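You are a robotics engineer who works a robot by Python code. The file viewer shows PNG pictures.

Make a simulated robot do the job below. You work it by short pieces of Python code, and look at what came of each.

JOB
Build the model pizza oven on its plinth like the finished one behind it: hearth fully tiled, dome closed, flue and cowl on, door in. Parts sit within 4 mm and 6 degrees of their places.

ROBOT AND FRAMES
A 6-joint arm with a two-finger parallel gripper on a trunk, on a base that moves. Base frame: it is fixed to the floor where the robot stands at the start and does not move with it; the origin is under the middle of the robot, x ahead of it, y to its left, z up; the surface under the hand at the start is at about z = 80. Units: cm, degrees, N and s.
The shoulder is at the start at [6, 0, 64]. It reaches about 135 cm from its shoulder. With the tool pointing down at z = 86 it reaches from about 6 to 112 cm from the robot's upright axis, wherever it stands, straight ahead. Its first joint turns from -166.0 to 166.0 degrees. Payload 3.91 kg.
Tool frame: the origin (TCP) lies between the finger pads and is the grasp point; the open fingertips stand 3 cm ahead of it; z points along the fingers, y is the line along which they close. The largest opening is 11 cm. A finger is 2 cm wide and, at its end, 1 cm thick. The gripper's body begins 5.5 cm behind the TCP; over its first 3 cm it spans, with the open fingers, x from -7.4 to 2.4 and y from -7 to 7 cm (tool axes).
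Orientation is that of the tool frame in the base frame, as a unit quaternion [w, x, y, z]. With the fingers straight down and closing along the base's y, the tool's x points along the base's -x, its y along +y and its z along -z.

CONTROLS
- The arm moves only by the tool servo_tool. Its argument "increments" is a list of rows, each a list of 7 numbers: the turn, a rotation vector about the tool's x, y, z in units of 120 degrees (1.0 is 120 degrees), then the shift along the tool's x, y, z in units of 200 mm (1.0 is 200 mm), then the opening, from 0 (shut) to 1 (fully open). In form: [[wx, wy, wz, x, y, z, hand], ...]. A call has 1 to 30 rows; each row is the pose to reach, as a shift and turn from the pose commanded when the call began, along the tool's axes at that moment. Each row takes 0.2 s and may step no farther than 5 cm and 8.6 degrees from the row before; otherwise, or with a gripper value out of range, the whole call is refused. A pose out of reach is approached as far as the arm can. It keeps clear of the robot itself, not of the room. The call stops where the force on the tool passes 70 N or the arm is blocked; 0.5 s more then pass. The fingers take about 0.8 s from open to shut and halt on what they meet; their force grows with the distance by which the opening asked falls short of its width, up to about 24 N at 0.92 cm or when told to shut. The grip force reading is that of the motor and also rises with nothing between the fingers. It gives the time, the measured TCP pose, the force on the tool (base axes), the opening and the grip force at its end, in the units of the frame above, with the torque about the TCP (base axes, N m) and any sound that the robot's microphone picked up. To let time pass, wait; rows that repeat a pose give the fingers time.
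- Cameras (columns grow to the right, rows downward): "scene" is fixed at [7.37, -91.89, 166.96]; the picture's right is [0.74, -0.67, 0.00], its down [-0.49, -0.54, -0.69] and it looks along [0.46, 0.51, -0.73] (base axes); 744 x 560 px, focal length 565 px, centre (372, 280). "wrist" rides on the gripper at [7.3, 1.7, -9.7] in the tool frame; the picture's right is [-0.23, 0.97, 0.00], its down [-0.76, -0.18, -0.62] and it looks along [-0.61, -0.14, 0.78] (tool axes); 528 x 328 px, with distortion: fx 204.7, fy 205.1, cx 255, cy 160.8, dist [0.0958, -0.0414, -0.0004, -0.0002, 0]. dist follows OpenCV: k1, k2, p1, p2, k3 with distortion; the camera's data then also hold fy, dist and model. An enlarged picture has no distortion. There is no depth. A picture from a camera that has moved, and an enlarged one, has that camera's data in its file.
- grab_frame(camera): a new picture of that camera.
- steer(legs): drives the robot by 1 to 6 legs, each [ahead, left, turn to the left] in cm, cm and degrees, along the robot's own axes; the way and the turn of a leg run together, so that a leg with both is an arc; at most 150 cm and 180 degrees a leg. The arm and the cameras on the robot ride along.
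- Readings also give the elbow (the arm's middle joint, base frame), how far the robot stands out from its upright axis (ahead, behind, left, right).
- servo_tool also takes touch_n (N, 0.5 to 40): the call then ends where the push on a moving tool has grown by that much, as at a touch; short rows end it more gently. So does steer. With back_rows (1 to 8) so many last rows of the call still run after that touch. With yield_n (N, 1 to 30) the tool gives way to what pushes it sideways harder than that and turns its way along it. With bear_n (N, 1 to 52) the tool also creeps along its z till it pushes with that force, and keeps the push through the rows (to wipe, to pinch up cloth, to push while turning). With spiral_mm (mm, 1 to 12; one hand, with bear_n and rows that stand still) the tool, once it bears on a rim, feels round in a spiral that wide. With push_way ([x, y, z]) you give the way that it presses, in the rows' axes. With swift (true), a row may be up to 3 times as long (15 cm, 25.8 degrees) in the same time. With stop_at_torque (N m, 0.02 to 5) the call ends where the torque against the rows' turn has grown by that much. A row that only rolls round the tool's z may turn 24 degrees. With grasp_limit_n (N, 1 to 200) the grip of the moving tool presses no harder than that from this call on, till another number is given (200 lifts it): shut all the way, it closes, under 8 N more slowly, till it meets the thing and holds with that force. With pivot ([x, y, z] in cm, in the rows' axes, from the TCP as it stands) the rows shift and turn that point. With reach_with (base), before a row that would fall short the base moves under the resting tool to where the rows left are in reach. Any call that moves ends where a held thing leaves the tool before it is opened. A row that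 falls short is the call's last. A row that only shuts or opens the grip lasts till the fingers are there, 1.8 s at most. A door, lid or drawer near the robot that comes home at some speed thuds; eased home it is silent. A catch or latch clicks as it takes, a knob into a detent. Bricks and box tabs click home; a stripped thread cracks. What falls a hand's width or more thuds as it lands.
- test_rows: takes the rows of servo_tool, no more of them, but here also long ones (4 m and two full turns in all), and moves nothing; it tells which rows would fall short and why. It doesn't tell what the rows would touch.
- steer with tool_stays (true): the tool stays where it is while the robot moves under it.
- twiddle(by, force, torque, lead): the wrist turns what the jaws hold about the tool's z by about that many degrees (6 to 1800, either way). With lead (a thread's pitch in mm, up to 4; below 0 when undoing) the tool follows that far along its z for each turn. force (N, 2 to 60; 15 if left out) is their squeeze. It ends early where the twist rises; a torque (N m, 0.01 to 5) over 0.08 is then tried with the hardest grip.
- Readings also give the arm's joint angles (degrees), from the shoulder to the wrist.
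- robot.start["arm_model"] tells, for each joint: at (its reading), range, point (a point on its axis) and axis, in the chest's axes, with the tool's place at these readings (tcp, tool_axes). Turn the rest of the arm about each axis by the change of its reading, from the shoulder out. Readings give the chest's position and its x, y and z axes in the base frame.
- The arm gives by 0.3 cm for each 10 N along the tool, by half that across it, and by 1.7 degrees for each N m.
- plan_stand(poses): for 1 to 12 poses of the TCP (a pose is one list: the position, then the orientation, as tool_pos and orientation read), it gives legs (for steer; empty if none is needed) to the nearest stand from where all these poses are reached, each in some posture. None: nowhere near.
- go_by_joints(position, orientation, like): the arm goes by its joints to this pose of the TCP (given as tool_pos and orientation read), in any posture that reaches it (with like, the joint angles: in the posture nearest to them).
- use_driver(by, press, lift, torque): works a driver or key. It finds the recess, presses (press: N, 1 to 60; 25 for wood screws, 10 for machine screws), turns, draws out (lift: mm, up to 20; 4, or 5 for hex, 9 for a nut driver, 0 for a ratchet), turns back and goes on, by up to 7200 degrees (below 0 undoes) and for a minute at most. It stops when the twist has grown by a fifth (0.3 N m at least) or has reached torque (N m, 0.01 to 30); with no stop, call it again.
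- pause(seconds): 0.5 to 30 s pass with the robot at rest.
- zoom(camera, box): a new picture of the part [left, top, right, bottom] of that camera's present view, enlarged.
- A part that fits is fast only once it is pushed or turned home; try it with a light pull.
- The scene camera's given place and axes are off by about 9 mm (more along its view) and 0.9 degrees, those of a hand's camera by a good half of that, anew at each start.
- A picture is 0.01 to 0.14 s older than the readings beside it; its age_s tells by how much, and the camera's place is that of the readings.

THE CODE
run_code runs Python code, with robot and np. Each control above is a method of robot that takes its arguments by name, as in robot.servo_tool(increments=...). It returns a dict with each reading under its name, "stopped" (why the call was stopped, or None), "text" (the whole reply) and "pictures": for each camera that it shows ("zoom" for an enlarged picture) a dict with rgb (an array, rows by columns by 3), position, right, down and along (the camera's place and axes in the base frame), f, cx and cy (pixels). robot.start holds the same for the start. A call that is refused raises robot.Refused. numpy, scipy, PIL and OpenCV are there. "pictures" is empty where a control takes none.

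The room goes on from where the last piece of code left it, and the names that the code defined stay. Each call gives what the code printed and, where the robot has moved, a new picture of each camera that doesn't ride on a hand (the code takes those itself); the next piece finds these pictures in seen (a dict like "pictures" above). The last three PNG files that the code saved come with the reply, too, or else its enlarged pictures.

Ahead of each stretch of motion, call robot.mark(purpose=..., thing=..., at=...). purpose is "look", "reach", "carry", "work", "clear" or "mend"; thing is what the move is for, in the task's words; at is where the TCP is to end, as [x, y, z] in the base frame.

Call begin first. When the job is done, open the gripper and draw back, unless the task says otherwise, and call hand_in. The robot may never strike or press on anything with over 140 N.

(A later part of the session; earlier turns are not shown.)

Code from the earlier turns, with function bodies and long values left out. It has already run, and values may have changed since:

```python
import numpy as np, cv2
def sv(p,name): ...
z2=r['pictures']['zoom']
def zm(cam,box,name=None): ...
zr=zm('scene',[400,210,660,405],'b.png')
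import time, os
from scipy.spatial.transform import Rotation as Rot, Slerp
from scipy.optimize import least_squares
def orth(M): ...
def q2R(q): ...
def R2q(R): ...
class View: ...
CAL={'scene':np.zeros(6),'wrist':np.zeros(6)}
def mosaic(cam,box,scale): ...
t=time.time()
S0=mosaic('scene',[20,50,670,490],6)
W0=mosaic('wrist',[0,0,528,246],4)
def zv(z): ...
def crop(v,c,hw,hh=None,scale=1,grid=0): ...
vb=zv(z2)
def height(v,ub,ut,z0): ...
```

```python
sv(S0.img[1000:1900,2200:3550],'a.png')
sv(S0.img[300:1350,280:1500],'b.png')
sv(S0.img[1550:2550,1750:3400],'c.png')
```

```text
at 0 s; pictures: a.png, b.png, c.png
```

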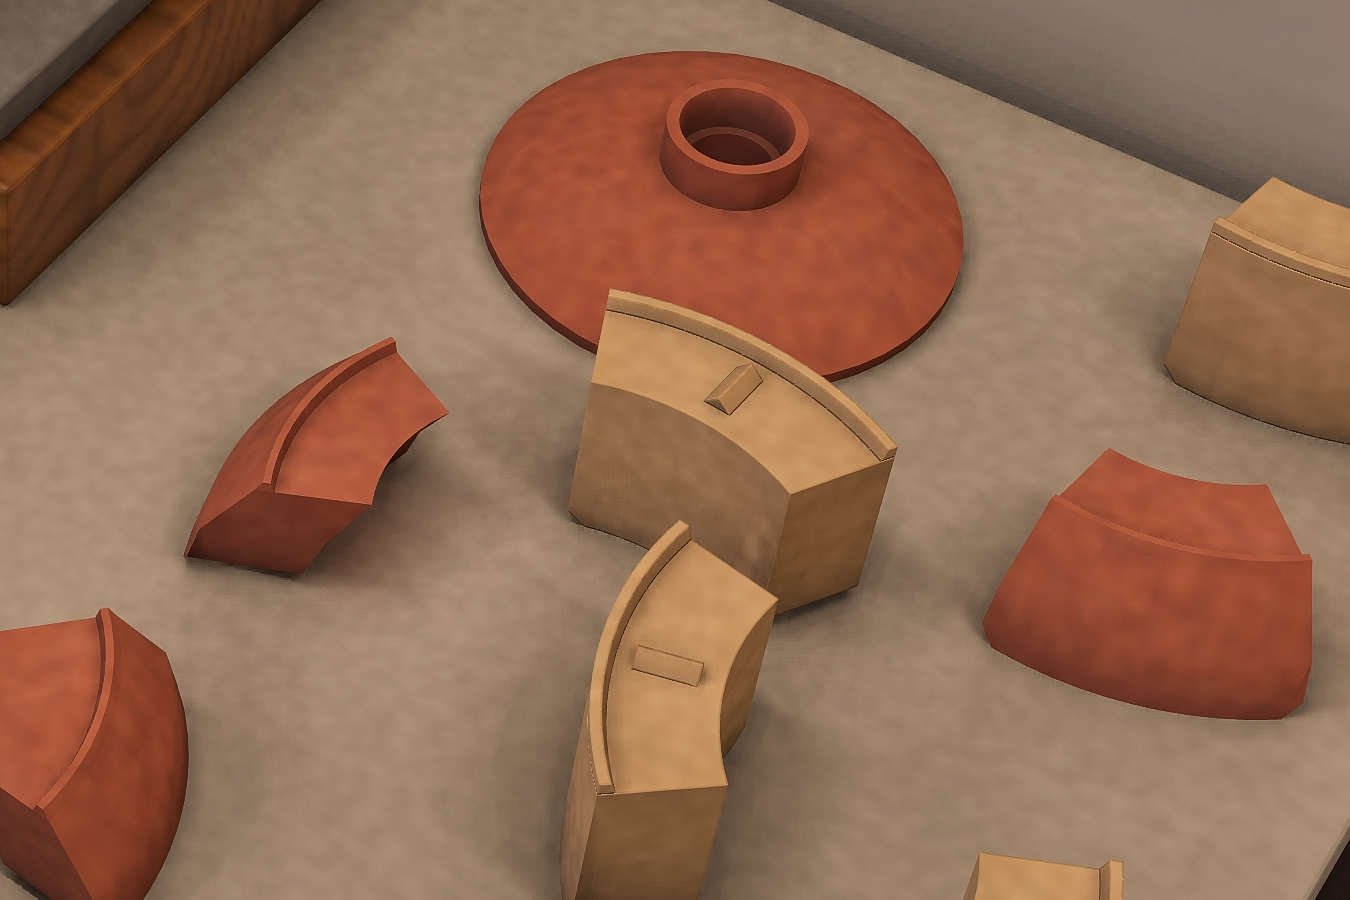

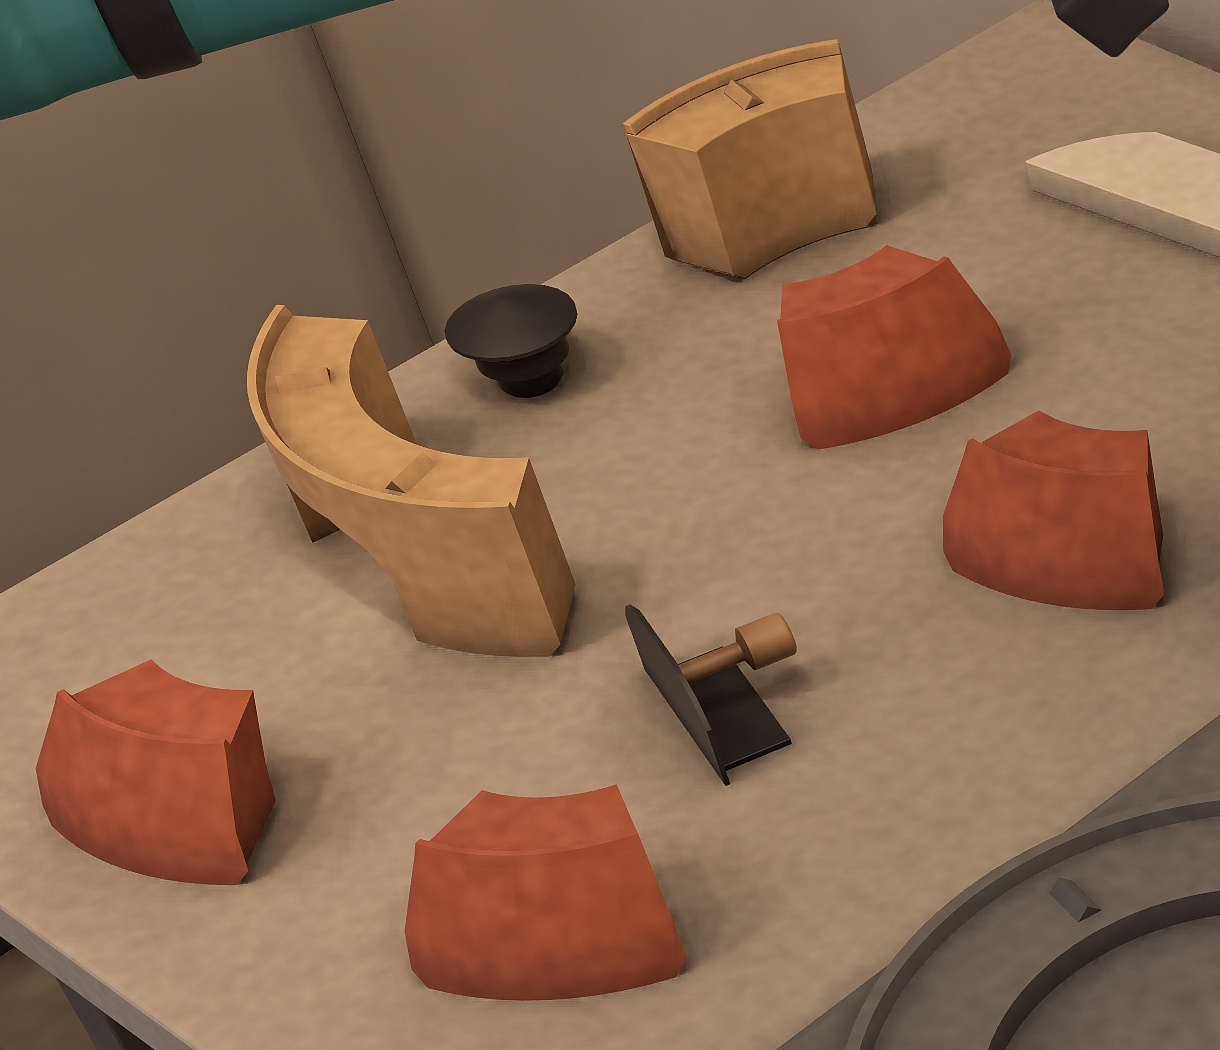

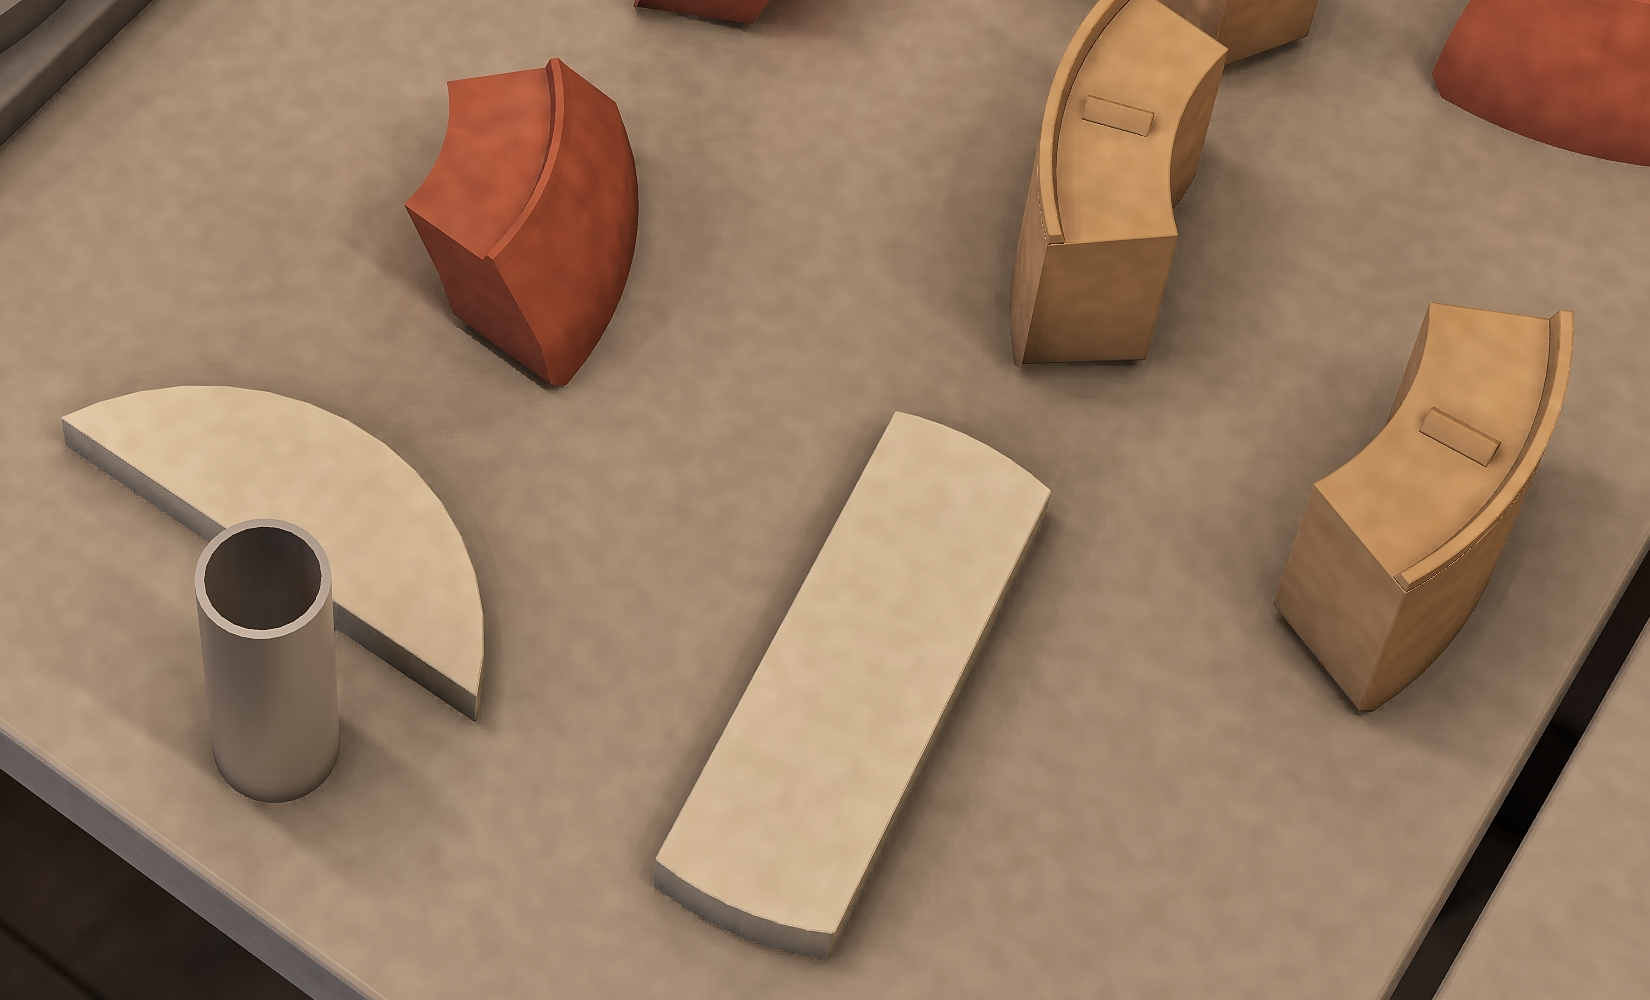

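```python
D2R=np.pi/180
def Rz(a): c,s=np.cos(a*D2R),np.sin(a*D2R); return np.array([[c,-s,0],[s,c,0],[0,0,1.]])
def Ry(a): c,s=np.cos(a*D2R),np.sin(a*D2R); return np.array([[c,0,s],[0,1,0],[-s,0,c]])
def Rx(a): c,s=np.cos(a*D2R),np.sin(a*D2R); return np.array([[1,0,0],[0,c,-s],[0,s,c]])
def pol(r,a,z): return np.array([r*np.cos(a*D2R),r*np.sin(a*D2R),z])
g0=dict(ri=8.3,ro=11.7,hw=6,aw=25.5,hl=.5,ch=.45,aa=51.2,dti=6,dto=9.3,hd=5,hdl=.4,dro=11.3,dri=8.3,ht=1.2,Rt=8,tw=2.6,zt=80,pr=8.3,pz=2.2,rib0=8.9,rib1=10.7,rh=.4,thx=2,thy=4)
def kp(k,g):
    s=1 if k[-1]=='+' else -1; n=k[:-1]
    return {'wi':lambda:pol(g['ri'],s*g['aw'],g['hw']),'wo':lambda:pol(g['ro'],s*g['aw'],g['hw']),'wl':lambda:pol(g['ro'],s*g['aw'],g['hw']+g['hl']),
     'wbi':lambda:pol(g['ri'],s*g['aw'],g['ch']),'wbo':lambda:pol(g['ro'],s*g['aw'],g['ch']),
     'ai':lambda:pol(g['ri'],s*g['aa'],g['hw']),'al':lambda:pol(g['ro'],s*g['aa'],g['hw']+g['hl']),'abi':lambda:pol(g['ri'],s*g['aa'],g['ch']),'abo':lambda:pol(g['ro'],s*g['aa'],g['ch']),
     'di':lambda:pol(g['dti'],s*g['aw'],g['hd']),'dl':lambda:pol(g['dto'],s*g['aw'],g['hd']+g['hdl']),'dbo':lambda:pol(g['dro'],s*g['aw'],g['ch']),'dbi':lambda:pol(g['dri'],s*g['aw'],g['ch']),
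     'ta':lambda:np.array([g['tw'],s*np.sqrt(g['Rt']**2-g['tw']**2),g['ht']]),'tb':lambda:np.array([-g['tw'],s*np.sqrt(g['Rt']**2-g['tw']**2),g['ht']]),
     'ta0':lambda:np.array([g['tw'],s*np.sqrt(g['Rt']**2-g['tw']**2),0]),'tb0':lambda:np.array([-g['tw'],s*np.sqrt(g['Rt']**2-g['tw']**2),0]),
     'ha':lambda:np.array([g['thx'],s*g['thy'],g['ht']]),'hb':lambda:np.array([-g['thx'],s*g['thy'],g['ht']]),'hb0':lambda:np.array([-g['thx'],s*g['thy'],0]),
     'r1i':lambda:pol(g['rib0'],s*25.714,g['pz']+g['rh']),'r1o':lambda:pol(g['rib1'],s*25.714,g['pz']+g['rh']),
     'r2i':lambda:pol(g['rib0'],s*77.143,g['pz']+g['rh']),'r2o':lambda:pol(g['rib1'],s*77.143,g['pz']+g['rh']),
     'r3i':lambda:pol(g['rib0'],s*128.571,g['pz']+g['rh']),'r3o':lambda:pol(g['rib1'],s*128.571,g['pz']+g['rh']),
     'p3':lambda:pol(g['pr'],s*128.571,g['pz'])}[n]()
A=np.array([2200,1000]);B=np.array([280,300]);C=np.array([1750,1550]);Pp=np.array([850,900])
def z2s(uv,box):  # 6x scene zoom pixel -> mosaic
    return np.array(uv)+[(box[0]-20)*6,(box[1]-50)*6]
tb=[220,105]
OB=[]
def ob(part,v,off,d):
    for k,uv in d.items(): OB.append((part,k,v,np.array(uv,float)+off))
ob('W1',S0,A,{'wi+':(593,382),'wi-':(790,493),'wo-':(894,459),'wl+':(610,289),'wl-':(897,447),'wbi+':(569,513),'wbo-':(858,585)})
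ob('W2',S0,A,{'wi-':(777,599),'wi+':(728,785),'wo+':(597,795),'wl-':(681,520)}); ob('W2',S0,C,{'wbi+':(1146,358),'wbo+':(1022,362)})
ob('W3',S0,C,{'wi+':(1431,303),'wi-':(1315,485),'wo-':(1406,592),'wl+':(1573,312),'wbi-':(1274,604),'wbo-':(1361,708)})
ob('W4',S0,A,{'wi-':(1273,178),'wl-':(1214,222),'wbo-':(1164,363)})
vr=zv(zr); ob('W4',vr,0,{'wi+':(680,129),'wl+':(703,163)})
ob('W5',S0,B,{'wi+':(697,152),'wi-':(845,92),'wl+':(624,123),'wl-':(836,40),'wbi+':(734,274),'wbi-':(876,215)})
ob('AR',S0,B,{'ai-':(367,321),'ai+':(528,459),'al+':(510,506),'al-':(276,305),'abi+':(575,584),'abo+':(560,648)})
ob('D1',S0,A,{'di-':(448,413),'di+':(371,504),'dl+':(262,483),'dl-':(388,338),'dbo+':(184,555),'dbi+':(304,567)})
ob('D2',S0,C,{'di+':(447,82),'di-':(405,205),'dl+':(559,59),'dl-':(494,259)})
ob('D3',S0,A,{'di-':(1109,448),'di+':(1267,485),'dl-':(1053,499),'dl+':(1311,560)})
ob('D4',S0,B,{'di-':(783,284),'di+':(887,246),'dl-':(779,323),'dl+':(949,259)})
ob('D5',S0,B,{'di-':(1038,411),'di+':(1147,431),'dl-':(968,441),'dl+':(1147,475)})
ob('D6',S0,B,{'di-':(152,660),'di+':(252,691),'dl-':(58,692),'dl+':(225,744)})
ob('D7',S0,B,{'di-':(482,791),'di+':(617,785),'dl-':(416,843),'dl+':(637,838)})
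ob('T1',S0,C,{'ta+':(62,417),'ta-':(475,696),'ta0+':(65,442),'ta0-':(476,720)})
ob('T2',S0,C,{'ta+':(1050,490),'tb+':(896,411),'ta-':(833,933),'tb-':(656,859),'tb0-':(655,885),'ta0-':(828,957)})
ob('T3',S0,z2s([0,0],tb),{'tb-':(106,133),'tb+':(383,244),'tb0+':(385,258)})
ob('T4',S0,z2s([0,0],tb),{'ha+':(337,345),'ha-':(541,328),'hb+':(338,423),'hb0+':(342,452)})
ob('PL',S0,Pp,{'r1i+':(745,266),'r1o+':(760,229),'r2i+':(517,308),'r1i-':(912,360),'r2o-':(954,553),'r3o-':(705,701),'r3i+':(388,458),'p3+':(413,467),'p3-':(696,645)})
ob('D2',W0,0,{'di-':(187,200),'di+':(327,298),'dl-':(108,236),'dl+':(333,383)})
ob('D1',W0,0,{'di+':(435,571),'di-':(513,643),'dl+':(451,531),'dl-':(575,648)})
ob('D5',W0,0,{'di+':(1804,195),'di-':(1966,86),'dl+':(1742,161)})
ob('T4',W0,0,{'hb+':(1696,301),'ha+':(1787,350),'ha-':(1631,510),'hb-':(1544,471)})
ob('T3',W0,0,{'tb+':(1874,451),'tb0+':(1853,441)})
ob('W2',W0,0,{'wl+':(66,573),'wl-':(313,705),'wi-':(260,711)})
ob('W1',W0,0,{'wi+':(455,721),'wi-':(350,754),'wl-':(367,803)})
ob('PL',W0,0,{'r1i-':(885,166),'r1o-':(888,225),'r2i-':(656,31),'r1i+':(1094,57)})
names=sorted(set(o[0] for o in OB))
def init_pose(n):
    L=[];Wp=[]
    for p,k,v,uv in OB:
        if p==n and v.kind=='scene':
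            l=kp(k,g0); L.append(l[:2]); Wp.append(v.hit(uv,80+l[2])[:2])
    L=np.array(L);Wp=np.array(Wp); a=L-L.mean(0); b=Wp-Wp.mean(0)
    th=np.arctan2((a[:,0]*b[:,1]-a[:,1]*b[:,0]).sum(),(a*b).sum())/D2R
    return [*(Wp.mean(0)-Rz(th)[:2,:2]@L.mean(0)),th]
gk=list(g0)
x0=np.concatenate([np.zeros(12),[g0[k] for k in gk],np.ravel([init_pose(n) for n in names])])
def unpack(x): return {'scene':x[:6],'wrist':x[6:12]},dict(zip(gk,x[12:12+len(gk)])),dict(zip(names,x[12+len(gk):].reshape(-1,3)))
def res(x):
    cal,g,ps=unpack(x); r=[]
    for p,k,v,uv in OB:
        q=ps[p]; P=Rz(q[2])@kp(k,g)+[q[0],q[1],g['zt']]
        r.append((v.proj(P,cal[v.kind])-uv)/1.5)
    pr=[x[:3]/.6,x[3:6]/.01,x[6:9]/.3,x[9:12]/.006,(x[12:12+len(gk)]-x0[12:12+len(gk)])/2]
    return np.concatenate([np.ravel(r)]+pr)
s=least_squares(res,x0,loss='soft_l1'); cal,g1,ps1=unpack(s.x)
print(cal); print({k:round(v,2) for k,v in g1.items()})
for n in names: print(n,ps1[n])
rr=s.fun[:2*len(OB)].reshape(-1,2)*1.5
print('rms',rr.std())
for o,e in zip(OB,rr):
    if np.abs(e).max()>3: print(o[0],o[1],o[2].kind,e)
```

```text
{'scene': array([-0.146, -0.64 , -0.125, -0.007, -0.016,  0.011]), 'wrist': array([-0.07 , -0.056,  0.075, -0.   ,  0.   , -0.   ])}
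{'ri': np.float64(8.55), 'ro': np.float64(12.35), 'hw': np.float64(7.12), 'aw': np.float64(25.55), 'hl': np.float64(0.53), 'ch': np.float64(0.81), 'aa': np.float64(51.71), 'dti': np.float64(5.69), 'dto': np.float64(9.2), 'hd': np.float64(4.57), 'hdl': np.float64(0.4), 'dro': np.float64(11.6), 'dri': np.float64(7.6), 'ht': np.float64(1.45), 'Rt': np.float64(8.18), 'tw': np.float64(2.56), 'zt': np.float64(79.73), 'pr': np.float64(8.56), 'pz': np.float64(3.37), 'rib0': np.float64(9.36), 'rib1': np.float64(11.38), 'rh': np.float64(0.44), 'thx': np.float64(2.83), 'thy': np.float64(4.4)}
AR [  46.867   32.055 -178.313]
D1 [ 68.854 -51.98  101.628]
D2 [ 48.267 -39.963 -58.587]
D3 [  90.367  -61.991 -151.959]
D4 [ 59.884  37.433 -96.43 ]
D5 [  65.482   17.614 -149.326]
D6 [  31.845   27.242 -155.032]
D7 [  37.165   13.818 -130.652]
PL [ 44.697 -17.604  10.326]
T1 [ 36.381 -50.632  10.168]
T2 [ 48.964 -64.41  -71.685]
T3 [  71.788   29.246 -161.819]
T4 [72.081 11.96  54.613]
W1 [ 65.428 -54.645   6.153]
W2 [ 70.008 -68.368 116.701]
W3 [ 61.463 -62.707 -78.845]
W4 [ 105.277  -59.631 -153.267]
W5 [61.318 32.699 88.233]
rms 2.1371141205055344
W1 wbi+ scene [-0.39  -3.273]
W2 wbo+ scene [-0.425  4.796]
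AR abo+ scene [ 0.547 -4.116]
D1 dbi+ scene [-0.198  4.392]
T2 tb+ scene [-7.978  7.973]
T2 tb- scene [  2.638 -12.297]
T2 tb0- scene [  1.265 -13.944]
T3 tb- scene [1.754 8.843]
T3 tb+ scene [ -3.488 -13.49 ]
PL r2i- wrist [7.004 5.728]
PL r1i+ wrist [-3.848  0.892]
at 0 s; pictures: none, as the robot has not moved
```

```python
src = r'''
from scipy.ndimage import map_coordinates, gaussian_filter1d
def earclip(P):
    P=np.asarray(P,float); idx=list(range(len(P)))
    ar=sum(P[i-1,0]*P[i,1]-P[i,0]*P[i-1,1] for i in range(len(P))); sg=np.sign(ar); T=[]
    cr=lambda a,b,c:((b[0]-a[0])*(c[1]-a[1])-(b[1]-a[1])*(c[0]-a[0]))*sg
    while len(idx)>3:
        for k in range(len(idx)):
            i,j,l=idx[k-1],idx[k],idx[(k+1)%len(idx)]
            if cr(P[i],P[j],P[l])<=1e-9: continue
            if any(cr(P[i],P[j],P[m])>-1e-9 and cr(P[j],P[l],P[m])>-1e-9 and cr(P[l],P[i],P[m])>-1e-9 for m in idx if m not in(i,j,l)): continue
            T.append((i,j,l)); idx.pop(k); break
        else:
            T.append((idx[0],idx[1],idx[2])); idx.pop(1)
    T.append(tuple(idx)); return T
class MB:
    def __init__(s,topo): s.V=[]; s.F=[]; s.n=0; s.topo=topo
    def loft(s,rings,prof=None,closed=False):
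        rings=np.asarray(rings,float); K,M=rings.shape[:2]; o=s.n; s.V.append(rings.reshape(-1,3)); s.n+=K*M
        if not s.topo: return
        F=[]
        for k in range(K if closed else K-1):
            k2=(k+1)%K
            for m in range(M):
                m2=(m+1)%M; a,b,c,d=k*M+m,k*M+m2,k2*M+m2,k2*M+m
                F+=[(a,b,c),(a,c,d)]
        if not closed:
            for i,j,l in earclip(prof): F+=[(l,j,i),((K-1)*M+i,(K-1)*M+j,(K-1)*M+l)]
        F=np.array(F); V=rings.reshape(-1,3)
        if np.einsum('ij,ij',V[F[:,0]],np.cross(V[F[:,1]],V[F[:,2]]))<0: F=F[:,::-1]
        s.F.append(F+o)
    def sector(s,prof,a0,a1,n,ch=0,closed=False):
        prof=np.array(prof,float); t=np.linspace(0,1,n+1)[:,None]
        if closed: t=t[:-1]
        d=np.where(prof[:,1]<1e-6,ch/np.maximum(prof[:,0],1e-3),0)[None,:]
        a=(a0*D2R+d)*(1-t)+(a1*D2R-d)*t
        s.loft(np.stack([prof[:,0]*np.cos(a),prof[:,0]*np.sin(a),prof[:,1]+0*a],-1),prof,closed)
    def prism(s,poly,z0,z1):
        poly=np.array(poly,float); s.loft([np.c_[poly,np.full(len(poly),z)] for z in(z0,z1)],poly)
    def xprism(s,poly,x0,x1,R=np.eye(3)):
        poly=np.array(poly,float); s.loft([np.c_[np.full(len(poly),x),poly]@R.T for x in(x0,x1)],poly)
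def arcpts(R,xa,xb,n,sg):
    a=np.linspace(np.arccos(xa/R),np.arccos(xb/R),n); return np.c_[R*np.cos(a),sg*R*np.sin(a)]
AS=360/7
def build(t,g,topo=False):
    m=MB(topo)
    if t in('wall','arch'):
        a=g['aw'] if t=='wall' else g['aa']
        m.sector([(g['ri'],0),(g['ro'],0),(g['ro'],g['ch']),(g['ro'],g['hw']+g['hl']),(g['rl'],g['hw']+g['hl']),(g['rl'],g['hw']),(g['ri'],g['hw']),(g['ri'],g['ch'])],-a,a,10 if t=='wall' else 20,g['cw'])
        for an in([0] if t=='wall' else[-AS/2,AS/2]): m.xprism([(-g['wrw'],g['hw']),(g['wrw'],g['hw']),(0,g['hw']+g['wrh'])],g['wr0'],g['wr1'],Rz(an))
    elif t=='dome':
        f=g['ch']/g['dz1']
        m.sector([(g['dri'],0),(g['dro'],0),(g['dro']+(g['dmo']-g['dro'])*f,g['ch']),(g['dmo'],g['dz1']),(g['dso'],g['hd']),(g['dto'],g['hd']+g['hdl']),(g['dtl'],g['hd']+g['hdl']),(g['dtl'],g['hd']),(g['dti'],g['hd']),(g['dmi'],g['dz1']),(g['dri']+(g['dmi']-g['dri'])*f,g['ch'])],-g['ad'],g['ad'],10,g['cw'])
    elif t=='t1':
        a=np.arccos(g['t1x']/g['Rt']); a=np.linspace(-a,a,19); m.prism(np.c_[g['Rt']*np.cos(a),g['Rt']*np.sin(a)],0,g['ht'])
    elif t=='t2': m.prism(np.r_[arcpts(g['Rt'],g['t2a'],g['t2b'],6,1),arcpts(g['Rt'],g['t2b'],g['t2a'],6,-1)],0,g['ht'])
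    elif t=='t3': m.prism(np.r_[arcpts(g['Rt'],g['t3a'],g['t3b'],7,1),arcpts(g['Rt'],g['t3b'],g['t3a'],7,-1)],0,g['ht'])
    elif t=='t4': m.prism([(g['thx'],g['thy']),(-g['thx'],g['thy']),(-g['thx'],-g['thy']),(g['thx'],-g['thy'])],0,g['ht'])
    elif t=='plinth':
        hs,pz=g['hs'],g['pz']; A=2.5*AS
        m.prism([(g['sx1'],g['sy']),(g['sx0'],g['sy']),(g['sx0'],-g['sy']),(g['sx1'],-g['sy'])],0,hs)
        m.sector([(g['pr'],hs),(g['pko'],hs),(g['pko'],pz+g['hk']),(g['pki'],pz+g['hk']),(g['pki'],pz),(g['pr'],pz)],-A,A,50)
        for s in(1,-1):
            m.prism([pol(g['pr'],s*(A+.1),0)[:2],(g['pxa'],s*g['pya']),(g['pxf'],s*g['pya']),(g['pxf'],s*g['pyb']),pol(g['pko'],s*(A+.1),0)[:2]],hs,pz)
            m.xprism([(-g['kbl'],pz),(g['kbl'],pz),(g['kbl'],pz+g['hk']),(-g['kbl'],pz+g['hk'])],g['kb0'],g['kb1'],Rz(s*g['kba']))
            for k in(.5,1.5,2.5): m.xprism([(-g['rw'],pz),(g['rw'],pz),(0,pz+g['rh'])],g['rib0'],g['rib1'],Rz(s*k*AS))
        m.prism([(g['pxf'],g['pya']),(g['pxf'],-g['pya']),(g['pxi'],-g['pya']),(g['pxi'],g['pya'])],hs,pz)
    elif t=='cap':
        m.sector([(g['cR'],0),(g['cR'],g['ce']),((g['cR']+g['cco'])/2,g['cm']),(g['cco'],g['cz0']),(g['cco'],g['cz1']),(g['cci'],g['cz1']),(g['cci'],g['cs']),(g['chole'],g['cs']),(g['chole'],0)],0,360,40,closed=True)
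    elif t=='flue': m.sector([(g['fi'],0),(g['fo'],0),(g['fo'],g['fh']),(g['fi'],g['fh'])],0,360,32,closed=True)
    elif t=='cowl':
        m.sector([(.01,0),(g['k0'],0),(g['k0'],g['kz0']),(g['k1'],g['kz0']),(g['k1'],g['kz1']),(g['kn'],g['kz1']),(g['kn'],g['kz2']),(g['k2'],g['kz2']),(g['k2'],g['kz3']),(.01,g['kz4'])],0,360,28,closed=True)
    elif t=='door':  # x into the oven, knob toward -x, origin under the plate's outer face
        w,h0,h1=g['dw'],g['dh0'],g['dh1']; ys=np.linspace(1,-1,7)
        m.xprism([(-w,0),(w,0)]+[(w*y,h0+(h1-h0)*(1-y*y)) for y in ys],0,g['dt'])
        m.prism([(0,g['fw']),(-g['fl'],g['fw']),(-g['fl'],-g['fw']),(0,-g['fw'])],0,g['ft'])
        a=np.linspace(0,2*np.pi,21)[:-1]
        m.xprism(np.c_[g['rr']*np.cos(a),g['kz']+g['rr']*np.sin(a)],-g['kx0'],0)
        m.xprism(np.c_[g['kr']*np.cos(a),g['kz']+g['kr']*np.sin(a)],-g['kx1'],-g['kx0'])
    V=np.concatenate(m.V)
    if not topo: return V
    F=np.concatenate(m.F); ed={}
    for fi,f in enumerate(F):
        for k in range(3): ed.setdefault(tuple(sorted((f[k],f[(k+1)%3]))),[]).append(fi)
    E=np.array([(*e,*fs) for e,fs in ed.items() if len(fs)==2])
    return F,E
TOPO={}
def topo(t):
    if t not in TOPO: TOPO[t]=build(t,G,True)
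    return TOPO[t]
def poseRT(q):  # x,y,z over the table,yaw,rx,ry
    return Rot.from_rotvec([q[4]*D2R,q[5]*D2R,0]).as_matrix()@Rz(q[3]),np.array(q[:3],float)
def worldV(inst,g=None,q=None,V=None):
    g=g or G; t=TYPE[inst]; R,p=poseRT(POSE[inst] if q is None else q)
    return (build(t,g) if V is None else V)@R.T+p+[0,0,g['zt']]
def occluded(o,P,tri,eps=.04):
    d=P-o; L=np.linalg.norm(d,axis=1); d=d/L[:,None]
    e1=tri[:,1]-tri[:,0]; e2=tri[:,2]-tri[:,0]; s=o-tri[:,0]
    n=np.cross(e1,e2); keep=(n*s).sum(1)>0; e1,e2,s,n=e1[keep],e2[keep],s[keep],n[keep]
    q=np.cross(s,e1); w=np.cross(e2,s); tn=(e2*q).sum(1)
    out=np.zeros(len(P),bool)
    for i in range(0,len(P),1000):
        dd=d[i:i+1000]; det=-(dd@n.T); det[np.abs(det)<1e-12]=1e-12
        u=(dd@w.T)/det; v=(dd@q.T)/det; t=tn[None]/det
        out[i:i+1000]=((u>1e-4)&(v>1e-4)&(u+v<1-1e-4)&(t>0)&(t<L[i:i+1000,None]-eps)).any(1)
    return out
def samples(v,inst,step=.35,ang=28,allin=None):
    t=TYPE[inst]; F,E=topo(t); Vl=build(t,G); V=worldV(inst,V=Vl); o,Rc=v.pose()
    n=np.cross(V[F[:,1]]-V[F[:,0]],V[F[:,2]]-V[F[:,0]]); n/=np.linalg.norm(n,axis=1,keepdims=True)+1e-12
    dv=o-V[F].mean(1); cs=(n*dv).sum(1)/np.linalg.norm(dv,axis=1); fr=cs>0
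    f1,f2=fr[E[:,2]],fr[E[:,3]]; sharp=(n[E[:,2]]*n[E[:,3]]).sum(1)<np.cos(ang*D2R)
    use=(f1!=f2)|(sharp&f1&f2)
    I=[];J=[];T=[]
    for i,j in E[use][:,:2]:
        k=max(1,int(round(np.linalg.norm(V[i]-V[j])/step))); I+=[i]*k;J+=[j]*k;T+=list((np.arange(k)+.5)/k)
    I,J,T=np.array(I),np.array(J),np.array(T)[:,None]
    P=V[I]*(1-T)+V[J]*T; Pl=Vl[I]*(1-T)+Vl[J]*T
    ok=((P-o)@Rc[:,2]>2); uv=v.proj(P); H,W=v.img.shape[:2]
    ok&=(uv[:,0]>12)&(uv[:,0]<W-13)&(uv[:,1]>12)&(uv[:,1]<H-13)
    if t=='arch': ok&=~((np.abs(Pl[:,1])<4.7)&(Pl[:,2]<1))
    if t=='plinth': ok&=~((Pl[:,2]<G['hs']+.01)&((np.abs(Pl[:,1])>G['sy']-.01)|(Pl[:,0]>G['sx1']-.01)|(Pl[:,0]<G['sx0']+.01)))
    if getattr(v,'mask',None) is not None:
        ii=np.clip(uv.round().astype(int),0,[W-1,H-1]); ok&=v.mask[ii[:,1],ii[:,0]]==0
    I,J,T,P=I[ok],J[ok],T[ok],P[ok]
    if len(P)==0: return I,J,T
    uv=v.proj(P); lo,hi=uv.min(0),uv.max(0); tris=[]
    for k in(allin or v.insts):
        Vk=V if k==inst else worldV(k); Fk=topo(TYPE[k])[0]
        if ((Vk-o)@Rc[:,2]).min()>1:
            u2=v.proj(Vk)
            if (u2.max(0)<lo).any() or (u2.min(0)>hi).any(): continue
        tris.append(Vk[Fk])
    if getattr(v,'extra',None) is not None: tris.append(v.extra)
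    ok=~occluded(o,P,np.concatenate(tris))
    return I[ok],J[ok],T[ok]
def match(v,inst,win,thr=2.0,step=.35):
    I,J,T=samples(v,inst,step)
    if len(I)<3: return None
    V=worldV(inst); P=V[I]*(1-T)+V[J]*T; uv=v.proj(P)
    tg=v.proj(P+(V[J]-V[I])*.01)-uv; tg/=np.linalg.norm(tg,axis=1,keepdims=True)+1e-12; nr=np.c_[-tg[:,1],tg[:,0]]
    W=int(np.ceil(win))+4; s=np.arange(-W,W+.01,.5); prof=0
    for a in(-2,-1,0,1,2):
        X=uv[:,None]+nr[:,None]*s[None,:,None]+tg[:,None]*a*1.2
        prof=prof+cv2.remap(v.img,X[...,0].astype(np.float32),X[...,1].astype(np.float32),cv2.INTER_LINEAR).astype(np.float32)/5
    gr=np.linalg.norm(gaussian_filter1d(prof,1.8,axis=1,order=1),axis=2)*2
    pk=np.zeros_like(gr,bool); pk[:,1:-1]=(gr[:,1:-1]>gr[:,:-2])&(gr[:,1:-1]>=gr[:,2:])
    sc=np.where(pk&(gr>thr)&(np.abs(s)<=win)[None],np.sqrt(gr)*np.exp(-.5*(s/(win*.55))**2)[None],0)
    k=sc.argmax(1); ok=sc.max(1)>0; k=np.clip(k,1,len(s)-2); r=np.arange(len(k))
    a,b,c=gr[r,k-1],gr[r,k],gr[r,k+1]; d=s[k]+.5*np.clip(.5*(a-c)/np.minimum(a-2*b+c,-1e-6),-1,1)
    w=np.clip(b/8,.25,1)**.5
    return dict(v=v,inst=inst,I=I[ok],J=J[ok],T=T[ok],nr=nr[ok],c=((uv*nr).sum(1)+d)[ok],w=w[ok],n0=len(I))
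def getp(k):
    if k[0]=='g': return G[k[1]]
    if k[0]=='p': return POSE[k[1]][k[2]]
    if k[0]=='c': return CAL[k[1]][k[2]]
    if k[0]=='a': return k[1].adj[k[2]]
def setp(k,x):
    if k[0]=='g': G[k[1]]=x
    if k[0]=='p': POSE[k[1]][k[2]]=x
    if k[0]=='c': CAL[k[1]][k[2]]=x
    if k[0]=='a': k[1].adj[k[2]]=x
def mres(m,V): return (m['v'].proj(V[m['I']]*(1-m['T'])+V[m['J']]*m['T'])*m['nr']).sum(1)-m['c']
def solve(ms,params,sig=1.0,iters=4,extra=None,infl=1.):
    # params: list of (key, prior mean or None, prior sigma)
    keys=[p[0] for p in params]; mu=np.array([getp(p[0]) if p[1] is None else p[1] for p in params]); sg=np.array([p[2] for p in params])
    for it in range(iters):
        types=set(TYPE[m['inst']] for m in ms); VL={t:build(t,G) for t in types}
        VW={i:worldV(i,V=VL[TYPE[i]]) for i in set(m['inst'] for m in ms)}
        r0=[mres(m,VW[m['inst']]) for m in ms]; off=np.cumsum([0]+[len(r) for r in r0])
        Jm=np.zeros((off[-1],len(keys)),np.float32); e0=extra() if extra else np.zeros(0); Je=np.zeros((len(e0),len(keys)))
        for a,k in enumerate(keys):
            x=getp(k); h=1e-5 if k[0] in'ca' else 1e-4; setp(k,x+h)
            if k[0]=='g':
                V2={t:build(t,G) for t in types}; ch=set(t for t in types if k[1]=='zt' or np.abs(V2[t]-VL[t]).max()>0)
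            for b,m in enumerate(ms):
                i=m['inst']
                if k[0]=='g' and TYPE[i] in ch: V=worldV(i,V=V2[TYPE[i]])
                elif k[0]=='p' and k[1]==i: V=worldV(i,V=VL[TYPE[i]])
                elif (k[0]=='c' and k[1]==m['v'].kind) or (k[0]=='a' and k[1] is m['v']): V=VW[i]
                else: continue
                Jm[off[b]:off[b+1],a]=(mres(m,V)-r0[b])/h
            if extra: Je[:,a]=(extra()-e0)/h
            setp(k,x)
        r=np.concatenate(r0); w0=np.concatenate([m['w'] for m in ms])**2/infl**2
        x=np.array([getp(k) for k in keys]); dx=np.zeros(len(keys)); Jd=Jm.astype(float)
        for _ in range(4):
            w=w0/(1+((r+Jd@dx)/(1.5*sig))**2)/sig**2
            Hh=(Jd*w[:,None]).T@Jd+np.diag(1/sg**2)+Je.T@Je; dx=-np.linalg.solve(Hh,Jd.T@(w*r)+(x-mu)/sg**2+Je.T@e0)
        for k,xx in zip(keys,x+dx): setp(k,xx)
    solve.sd=dict(zip([k if k[0]!='a' else('a',id(k[1]),k[2]) for k in keys],np.sqrt(np.diag(np.linalg.inv(Hh)))))
    return r+Jd@dx,off
def fit(pairs,params,wins=(12,6,3),verbose=True,extra=None,step=.35,infl=2.,thr=2.):
    params=[(p[0],getp(p[0]) if p[1] is None else p[1],p[2]) for p in params]
    for win in wins:
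        ms=[m for m in(match(v,i,win,thr,step) for v,i in pairs) if m is not None and len(m['I'])>2]
        r,off=solve(ms,params,sig=max(.6,win/5),iters=2,extra=extra,infl=infl)
    if verbose:
        print(' | '.join('%s/%s %d/%d %.2f'%(getattr(m['v'],'name','?'),m['inst'],(np.abs(r[off[b]:off[b+1]])<1.5).sum(),m['n0'],np.median(np.abs(r[off[b]:off[b+1]]))) for b,m in enumerate(ms)))
    return ms
def pp(i,which=(0,1,3),s=(2,2,2,20,10,10)): return [(('p',i,k),None,s[k]) for k in which]
def gp(keys,s=.5): return [(('g',k),None,s) for k in keys.split()]
def overlay(v,insts,name,box=None,scale=1.,pad=40,col=(0,255,0)):
    pts=[]
    for i in insts:
        I,J,T=samples(v,i,.15); V=worldV(i)
        if len(I): pts.append(v.proj(V[I]*(1-T)+V[J]*T))
    pts=np.concatenate(pts); H,W=v.img.shape[:2]
    if box is None: box=[*np.maximum(pts.min(0)-pad,0).astype(int),*np.minimum(pts.max(0)+pad,[W,H]).astype(int)]
    im=np.ascontiguousarray(v.img[box[1]:box[3],box[0]:box[2]])
    scale=min(scale,1500/im.shape[1],1100/im.shape[0])
    im=cv2.resize(im,None,fx=scale,fy=scale,interpolation=cv2.INTER_CUBIC if scale>1 else cv2.INTER_AREA)
    for p in(pts-box[:2]+.5)*scale-.5: cv2.circle(im,(int(p[0]*16),int(p[1]*16)),12,col,-1,cv2.LINE_AA,4)
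    if name: sv(im,name)
    return im
'''
open('lib1.py','w').write(src); exec(src)
G=dict(zt=79.73,ri=8.55,ro=12.35,hw=7.1,aw=25.55,aa=51.3,hl=.5,rl=11.95,ch=.6,cw=.6,wrw=.45,wrh=.45,wr0=9.3,wr1=11.3,
 dri=7.9,dro=11.7,dmo=11.0,dmi=7.2,dz1=2.3,dso=9.3,dto=9.2,dtl=8.9,dti=5.69,hd=4.57,hdl=.4,ad=25.5,
 Rt=8.2,ht=1.45,t1x=2.56,t2a=2.56,t2b=-2.56,t3a=-2.6,t3b=-6.9,thx=2.83,thy=4.4,
 hs=2.3,pz=3.37,sx0=-16,sx1=14.5,sy=14.3,pr=8.56,pki=12.6,pko=13.1,hk=.5,pxa=-7.2,pya=4.6,pxf=-13.4,pxi=-12.9,pyb=7,kbl=1.6,kb0=12.6,kb1=13.0,kba=146,rw=.45,rh=.45,rib0=9.36,rib1=11.38,
 cR=8.6,ce=.5,cm=2,cco=2.5,cz0=2.8,cz1=4.8,cci=2.0,cs=2.8,chole=1.5,fi=1.5,fo=1.75,fh=9,
 k0=1.3,kz0=1.5,k1=1.9,kz1=2.5,kn=1.2,kz2=3.6,k2=2.8,kz3=3.8,kz4=4.8,dw=4,dh0=3,dh1=4.4,dt=.3,fw=3.3,fl=2.8,ft=.25,rr=.45,kz=2.4,kr=1.,kx0=3,kx1=5)
CAL.update({k:np.array(v) for k,v in cal.items()})
TYPE={};POSE={}
for n,q in ps1.items():
    TYPE[n]={'A':'arch','D':'dome','P':'plinth','W':'wall'}.get(n[0]) or n.lower(); POSE[n]=np.array([q[0],q[1],0,q[2],0,0])
S0.name='S0';W0.name='W0'
# rough measures
Rp,tp=poseRT(POSE['PL'])
def pl(uv,z): return (S0.hit(np.array(uv)+Pp,G['zt']+z)-tp)@Rp
print('porch',pl([[210,606],[269,645],[282,635],[475,766],[528,822],[418,531],[602,655],[717,755],[278,471]],3.37))
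print('bars',pl([[270,509],[286,508],[286,587],[301,585],[524,747],[642,752],[643,739]],3.87))
print(height(S0,Pp+[533,844],Pp+[528,822],82.1),height(S0,Pp+[420,552],Pp+[418,531],82.1),height(S0,Pp+[651,1033],Pp+[646,1000],79.73))
print('slab',pl([[38,580],[663,106],[1251,423],[646,1000]],2.3),pl([[45,612],[1252,458],[651,1033]],0))
print('flue',height(S0,C+[275,745],C+[263,578],79.73))
print('cap',S0.hit(A+np.array([[480,200],[963,238],[690,51]]),80.2))
```

```text
porch [[-13.701   7.444  83.1  ]
 [-13.669   4.566  83.1  ]
 [-13.124   4.55   83.1  ]
 [-13.137  -4.568  83.1  ]
 [-13.694  -7.532  83.1  ]
 [ -7.272   4.355  83.1  ]
 [ -7.458  -4.547  83.1  ]
 [ -8.231 -10.444  83.1  ]
 [ -8.222  10.31   83.1  ]]
bars [[ -9.817   8.729  83.6  ]
 [ -9.463   8.326  83.6  ]
 [-11.857   5.617  83.6  ]
 [-11.501   5.282  83.6  ]
 [-11.894  -5.626  83.6  ]
 [ -9.806  -8.781  83.6  ]
 [ -9.41   -8.436  83.6  ]]
(array([ 32.501, -27.543,  82.1  ]), np.float64(1.1188850497794447), array([-1.338,  0.392])) (array([ 36.633, -14.58 ,  82.1  ]), np.float64(1.0032721824034154), array([-3.982,  1.203])) (array([ 31.78 , -34.336,  79.73 ]), np.float64(1.7364180044539728), array([-3.622,  0.975]))
slab [[-15.951  13.99   82.03 ]
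 [ 14.179  14.011  82.03 ]
 [ 14.185 -14.549  82.03 ]
 [-15.84  -14.548  82.03 ]] [[-15.841  14.768  79.73 ]
 [ 14.561 -14.242  79.73 ]
 [-15.707 -14.145  79.73 ]]
flue (array([ 35.594, -54.466,  79.73 ]), np.float64(9.087428142977991), array([-1.109,  0.087]))
cap [[ 82.119 -38.01   80.2  ]
 [ 93.29  -51.295  80.2  ]
 [ 94.14  -38.088  80.2  ]]
at 0 s; pictures: none, as the robot has not moved
```

```python
G.update(pxf=-13.68,pxi=-13.13,pya=4.55,pyb=7.5,pxa=-7.3,pko=13.25,pki=12.7,kb0=12.6,kb1=13.15,kbl=1.88,kba=146.6,sx0=-15.9,sx1=14.3,sy=14.3)
TYPE.update(FL='flue',CAP='cap',CW='cowl',DR='door')
POSE['FL']=np.array([35.6,-54.47,0,0,0,0.]); POSE['CAP']=np.array([87.7,-44.65,0,0,0,0.])
p=S0.hit(B+[530,378],79.73); POSE['CW']=np.array([p[0],p[1],0,0,0,0.])
print('cowl',p,height(S0,B+[530,378],B+[511,322],79.73))
d=S0.hit(B+np.array([[729,783],[726,785],[791,744],[730,771],[646,674]]),79.73); print('door',d)
print(height(S0,B+[726,785],B+[709,731],79.73))
S0.insts=[n for n in TYPE if n!='DR']; W0.insts=S0.insts
m=np.zeros(W0.img.shape[:2],np.uint8)
cv2.fillPoly(m,[np.array([(340,984),(410,875),(450,868),(585,660),(630,640),(680,550),(730,545),(775,635),(685,870),(940,825),(935,790),(755,525),(785,455),(1435,180),(1505,215),(1525,500),(1710,690),(1820,785),(1870,984)])],1)
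m|=cv2.dilate((W0.img.sum(2)<6).astype(np.uint8),np.ones((21,21),np.uint8)); W0.mask=m
m=np.zeros(S0.img.shape[:2],np.uint8)
cv2.fillPoly(m,[np.array([z2s(p,tb) for p in[(320,0),(350,190),(380,250),(440,230),(400,0)]]).astype(np.int32),np.array([z2s(p,tb) for p in[(600,325),(335,510),(744,560),(744,300)]]).astype(np.int32)],1); S0.mask=m
cp=lambda k,s1,s2:[(('c',k,i),0.,s1 if i<3 else s2) for i in range(6)]
main=[n for n in S0.insts if n not in('CW','CAP','FL')]
pairs=[(S0,n) for n in main]+[(W0,n) for n in('PL','D1','D2','D5','T4','T3','W1','W2','T2')]
prm=cp('scene',.6,.01)+cp('wrist',.3,.006)+gp('zt ri ro hw aw aa hl rl ch cw wrw wrh wr0 wr1 dri dro dmo dmi dz1 dso dto dtl dti hd hdl ad Rt ht t1x t2a t2b t3a t3b thx thy hs pz sx0 sx1 sy pr pki pko hk pxa pya pxf pxi pyb kbl kb0 kb1 kba rw rh rib0 rib1',.3)
for n in main: prm+=pp(n)
t=time.time(); ms=fit(pairs,prm,wins=(12,8,5,3)); print(time.time()-t)
print(CAL); print({k:round(float(v),2) for k,v in G.items()})
overlay(S0,['PL'],'a.png',scale=1.2); overlay(S0,['D1','D2','W1','W2','T2','CAP','FL','T1'],'b.png'); overlay(W0,[p[1] for p in pairs if p[0] is W0],'c.png')
```

```text
cowl [47.671 40.891 79.73 ] (array([47.671, 40.891, 79.73 ]), np.float64(2.9172684382035503), array([-1.069,  0.386]))
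door [[40.529 10.956 79.73 ]
 [40.385 10.934 79.73 ]
 [43.472 11.298 79.73 ]
 [40.912 11.55  79.73 ]
 [41.406 19.083 79.73 ]]
(array([40.385, 10.934, 79.73 ]), np.float64(2.743905284443472), array([-1.532,  0.531]))
S0/AR 328/350 0.14 | S0/D1 168/188 0.09 | S0/D2 161/163 0.09 | S0/D3 129/130 0.08 | S0/D4 124/129 0.05 | S0/D5 143/156 0.10 | S0/D6 149/157 0.06 | S0/D7 125/130 0.06 | S0/PL 1053/1171 0.10 | S0/T1 134/136 0.22 | S0/T2 161/191 0.25 | S0/T3 131/133 0.25 | S0/T4 87/87 0.17 | S0/W1 201/232 0.34 | S0/W2 239/257 0.17 | S0/W3 242/253 0.26 | S0/W4 201/202 0.25 | S0/W5 291/298 0.28 | W0/PL 327/392 0.11 | W0/D1 129/130 0.09 | W0/D2 145/175 0.15 | W0/D5 98/104 0.12 | W0/T4 114/115 0.21 | W0/T3 86/94 0.31 | W0/W1 229/235 0.27 | W0/W2 200/201 0.25 | W0/T2 43/52 0.47
2.1893699169158936
{'scene': array([-0.053, -0.248,  0.122, -0.004, -0.017,  0.012]), 'wrist': array([-0.073, -0.025,  0.083,  0.004,  0.   ,  0.   ])}
{'zt': 79.79, 'ri': 8.59, 'ro': 12.43, 'hw': 6.95, 'aw': 25.51, 'aa': 51.26, 'hl': 0.5, 'rl': 12.08, 'ch': 0.62, 'cw': 0.57, 'wrw': 0.51, 'wrh': 0.52, 'wr0': 9.35, 'wr1': 11.32, 'dri': 7.88, 'dro': 11.71, 'dmo': 11.16, 'dmi': 7.09, 'dz1': 2.18, 'dso': 9.48, 'dto': 9.22, 'dtl': 8.97, 'dti': 5.68, 'hd': 4.47, 'hdl': 0.4, 'ad': 25.66, 'Rt': 8.33, 'ht': 1.48, 't1x': 3.25, 't2a': 3.05, 't2b': -2.01, 't3a': -2.06, 't3b': -7.12, 'thx': 2.83, 'thy': 4.42, 'hs': 1.99, 'pz': 3.18, 'sx0': -15.9, 'sx1': 14.3, 'sy': 14.3, 'pr': 8.57, 'pki': 12.75, 'pko': 13.25, 'hk': 0.6, 'pxa': -7.34, 'pya': 4.53, 'pxf': -13.74, 'pxi': -13.12, 'pyb': 7.47, 'kbl': 1.89, 'kb0': 12.52, 'kb1': 13.01, 'kba': 146.62, 'rw': 0.5, 'rh': 0.52, 'rib0': 9.36, 'rib1': 11.35, 'cR': 8.6, 'ce': 0.5, 'cm': 2.0, 'cco': 2.5, 'cz0': 2.8, 'cz1': 4.8, 'cci': 2.0, 'cs': 2.8, 'chole': 1.5, 'fi': 1.5, 'fo': 1.75,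 'fh': 9.0, 'k0': 1.3, 'kz0': 1.5, 'k1': 1.9, 'kz1': 2.5, 'kn': 1.2, 'kz2': 3.6, 'k2': 2.8, 'kz3': 3.8, 'kz4': 4.8, 'dw': 4.0, 'dh0': 3.0, 'dh1': 4.4, 'dt': 0.3, 'fw': 3.3, 'fl': 2.8, 'ft': 0.25, 'rr': 0.45, 'kz': 2.4, 'kr': 1.0, 'kx0': 3.0, 'kx1': 5.0}
at 0 s; pictures: a.png, b.png, c.png
```

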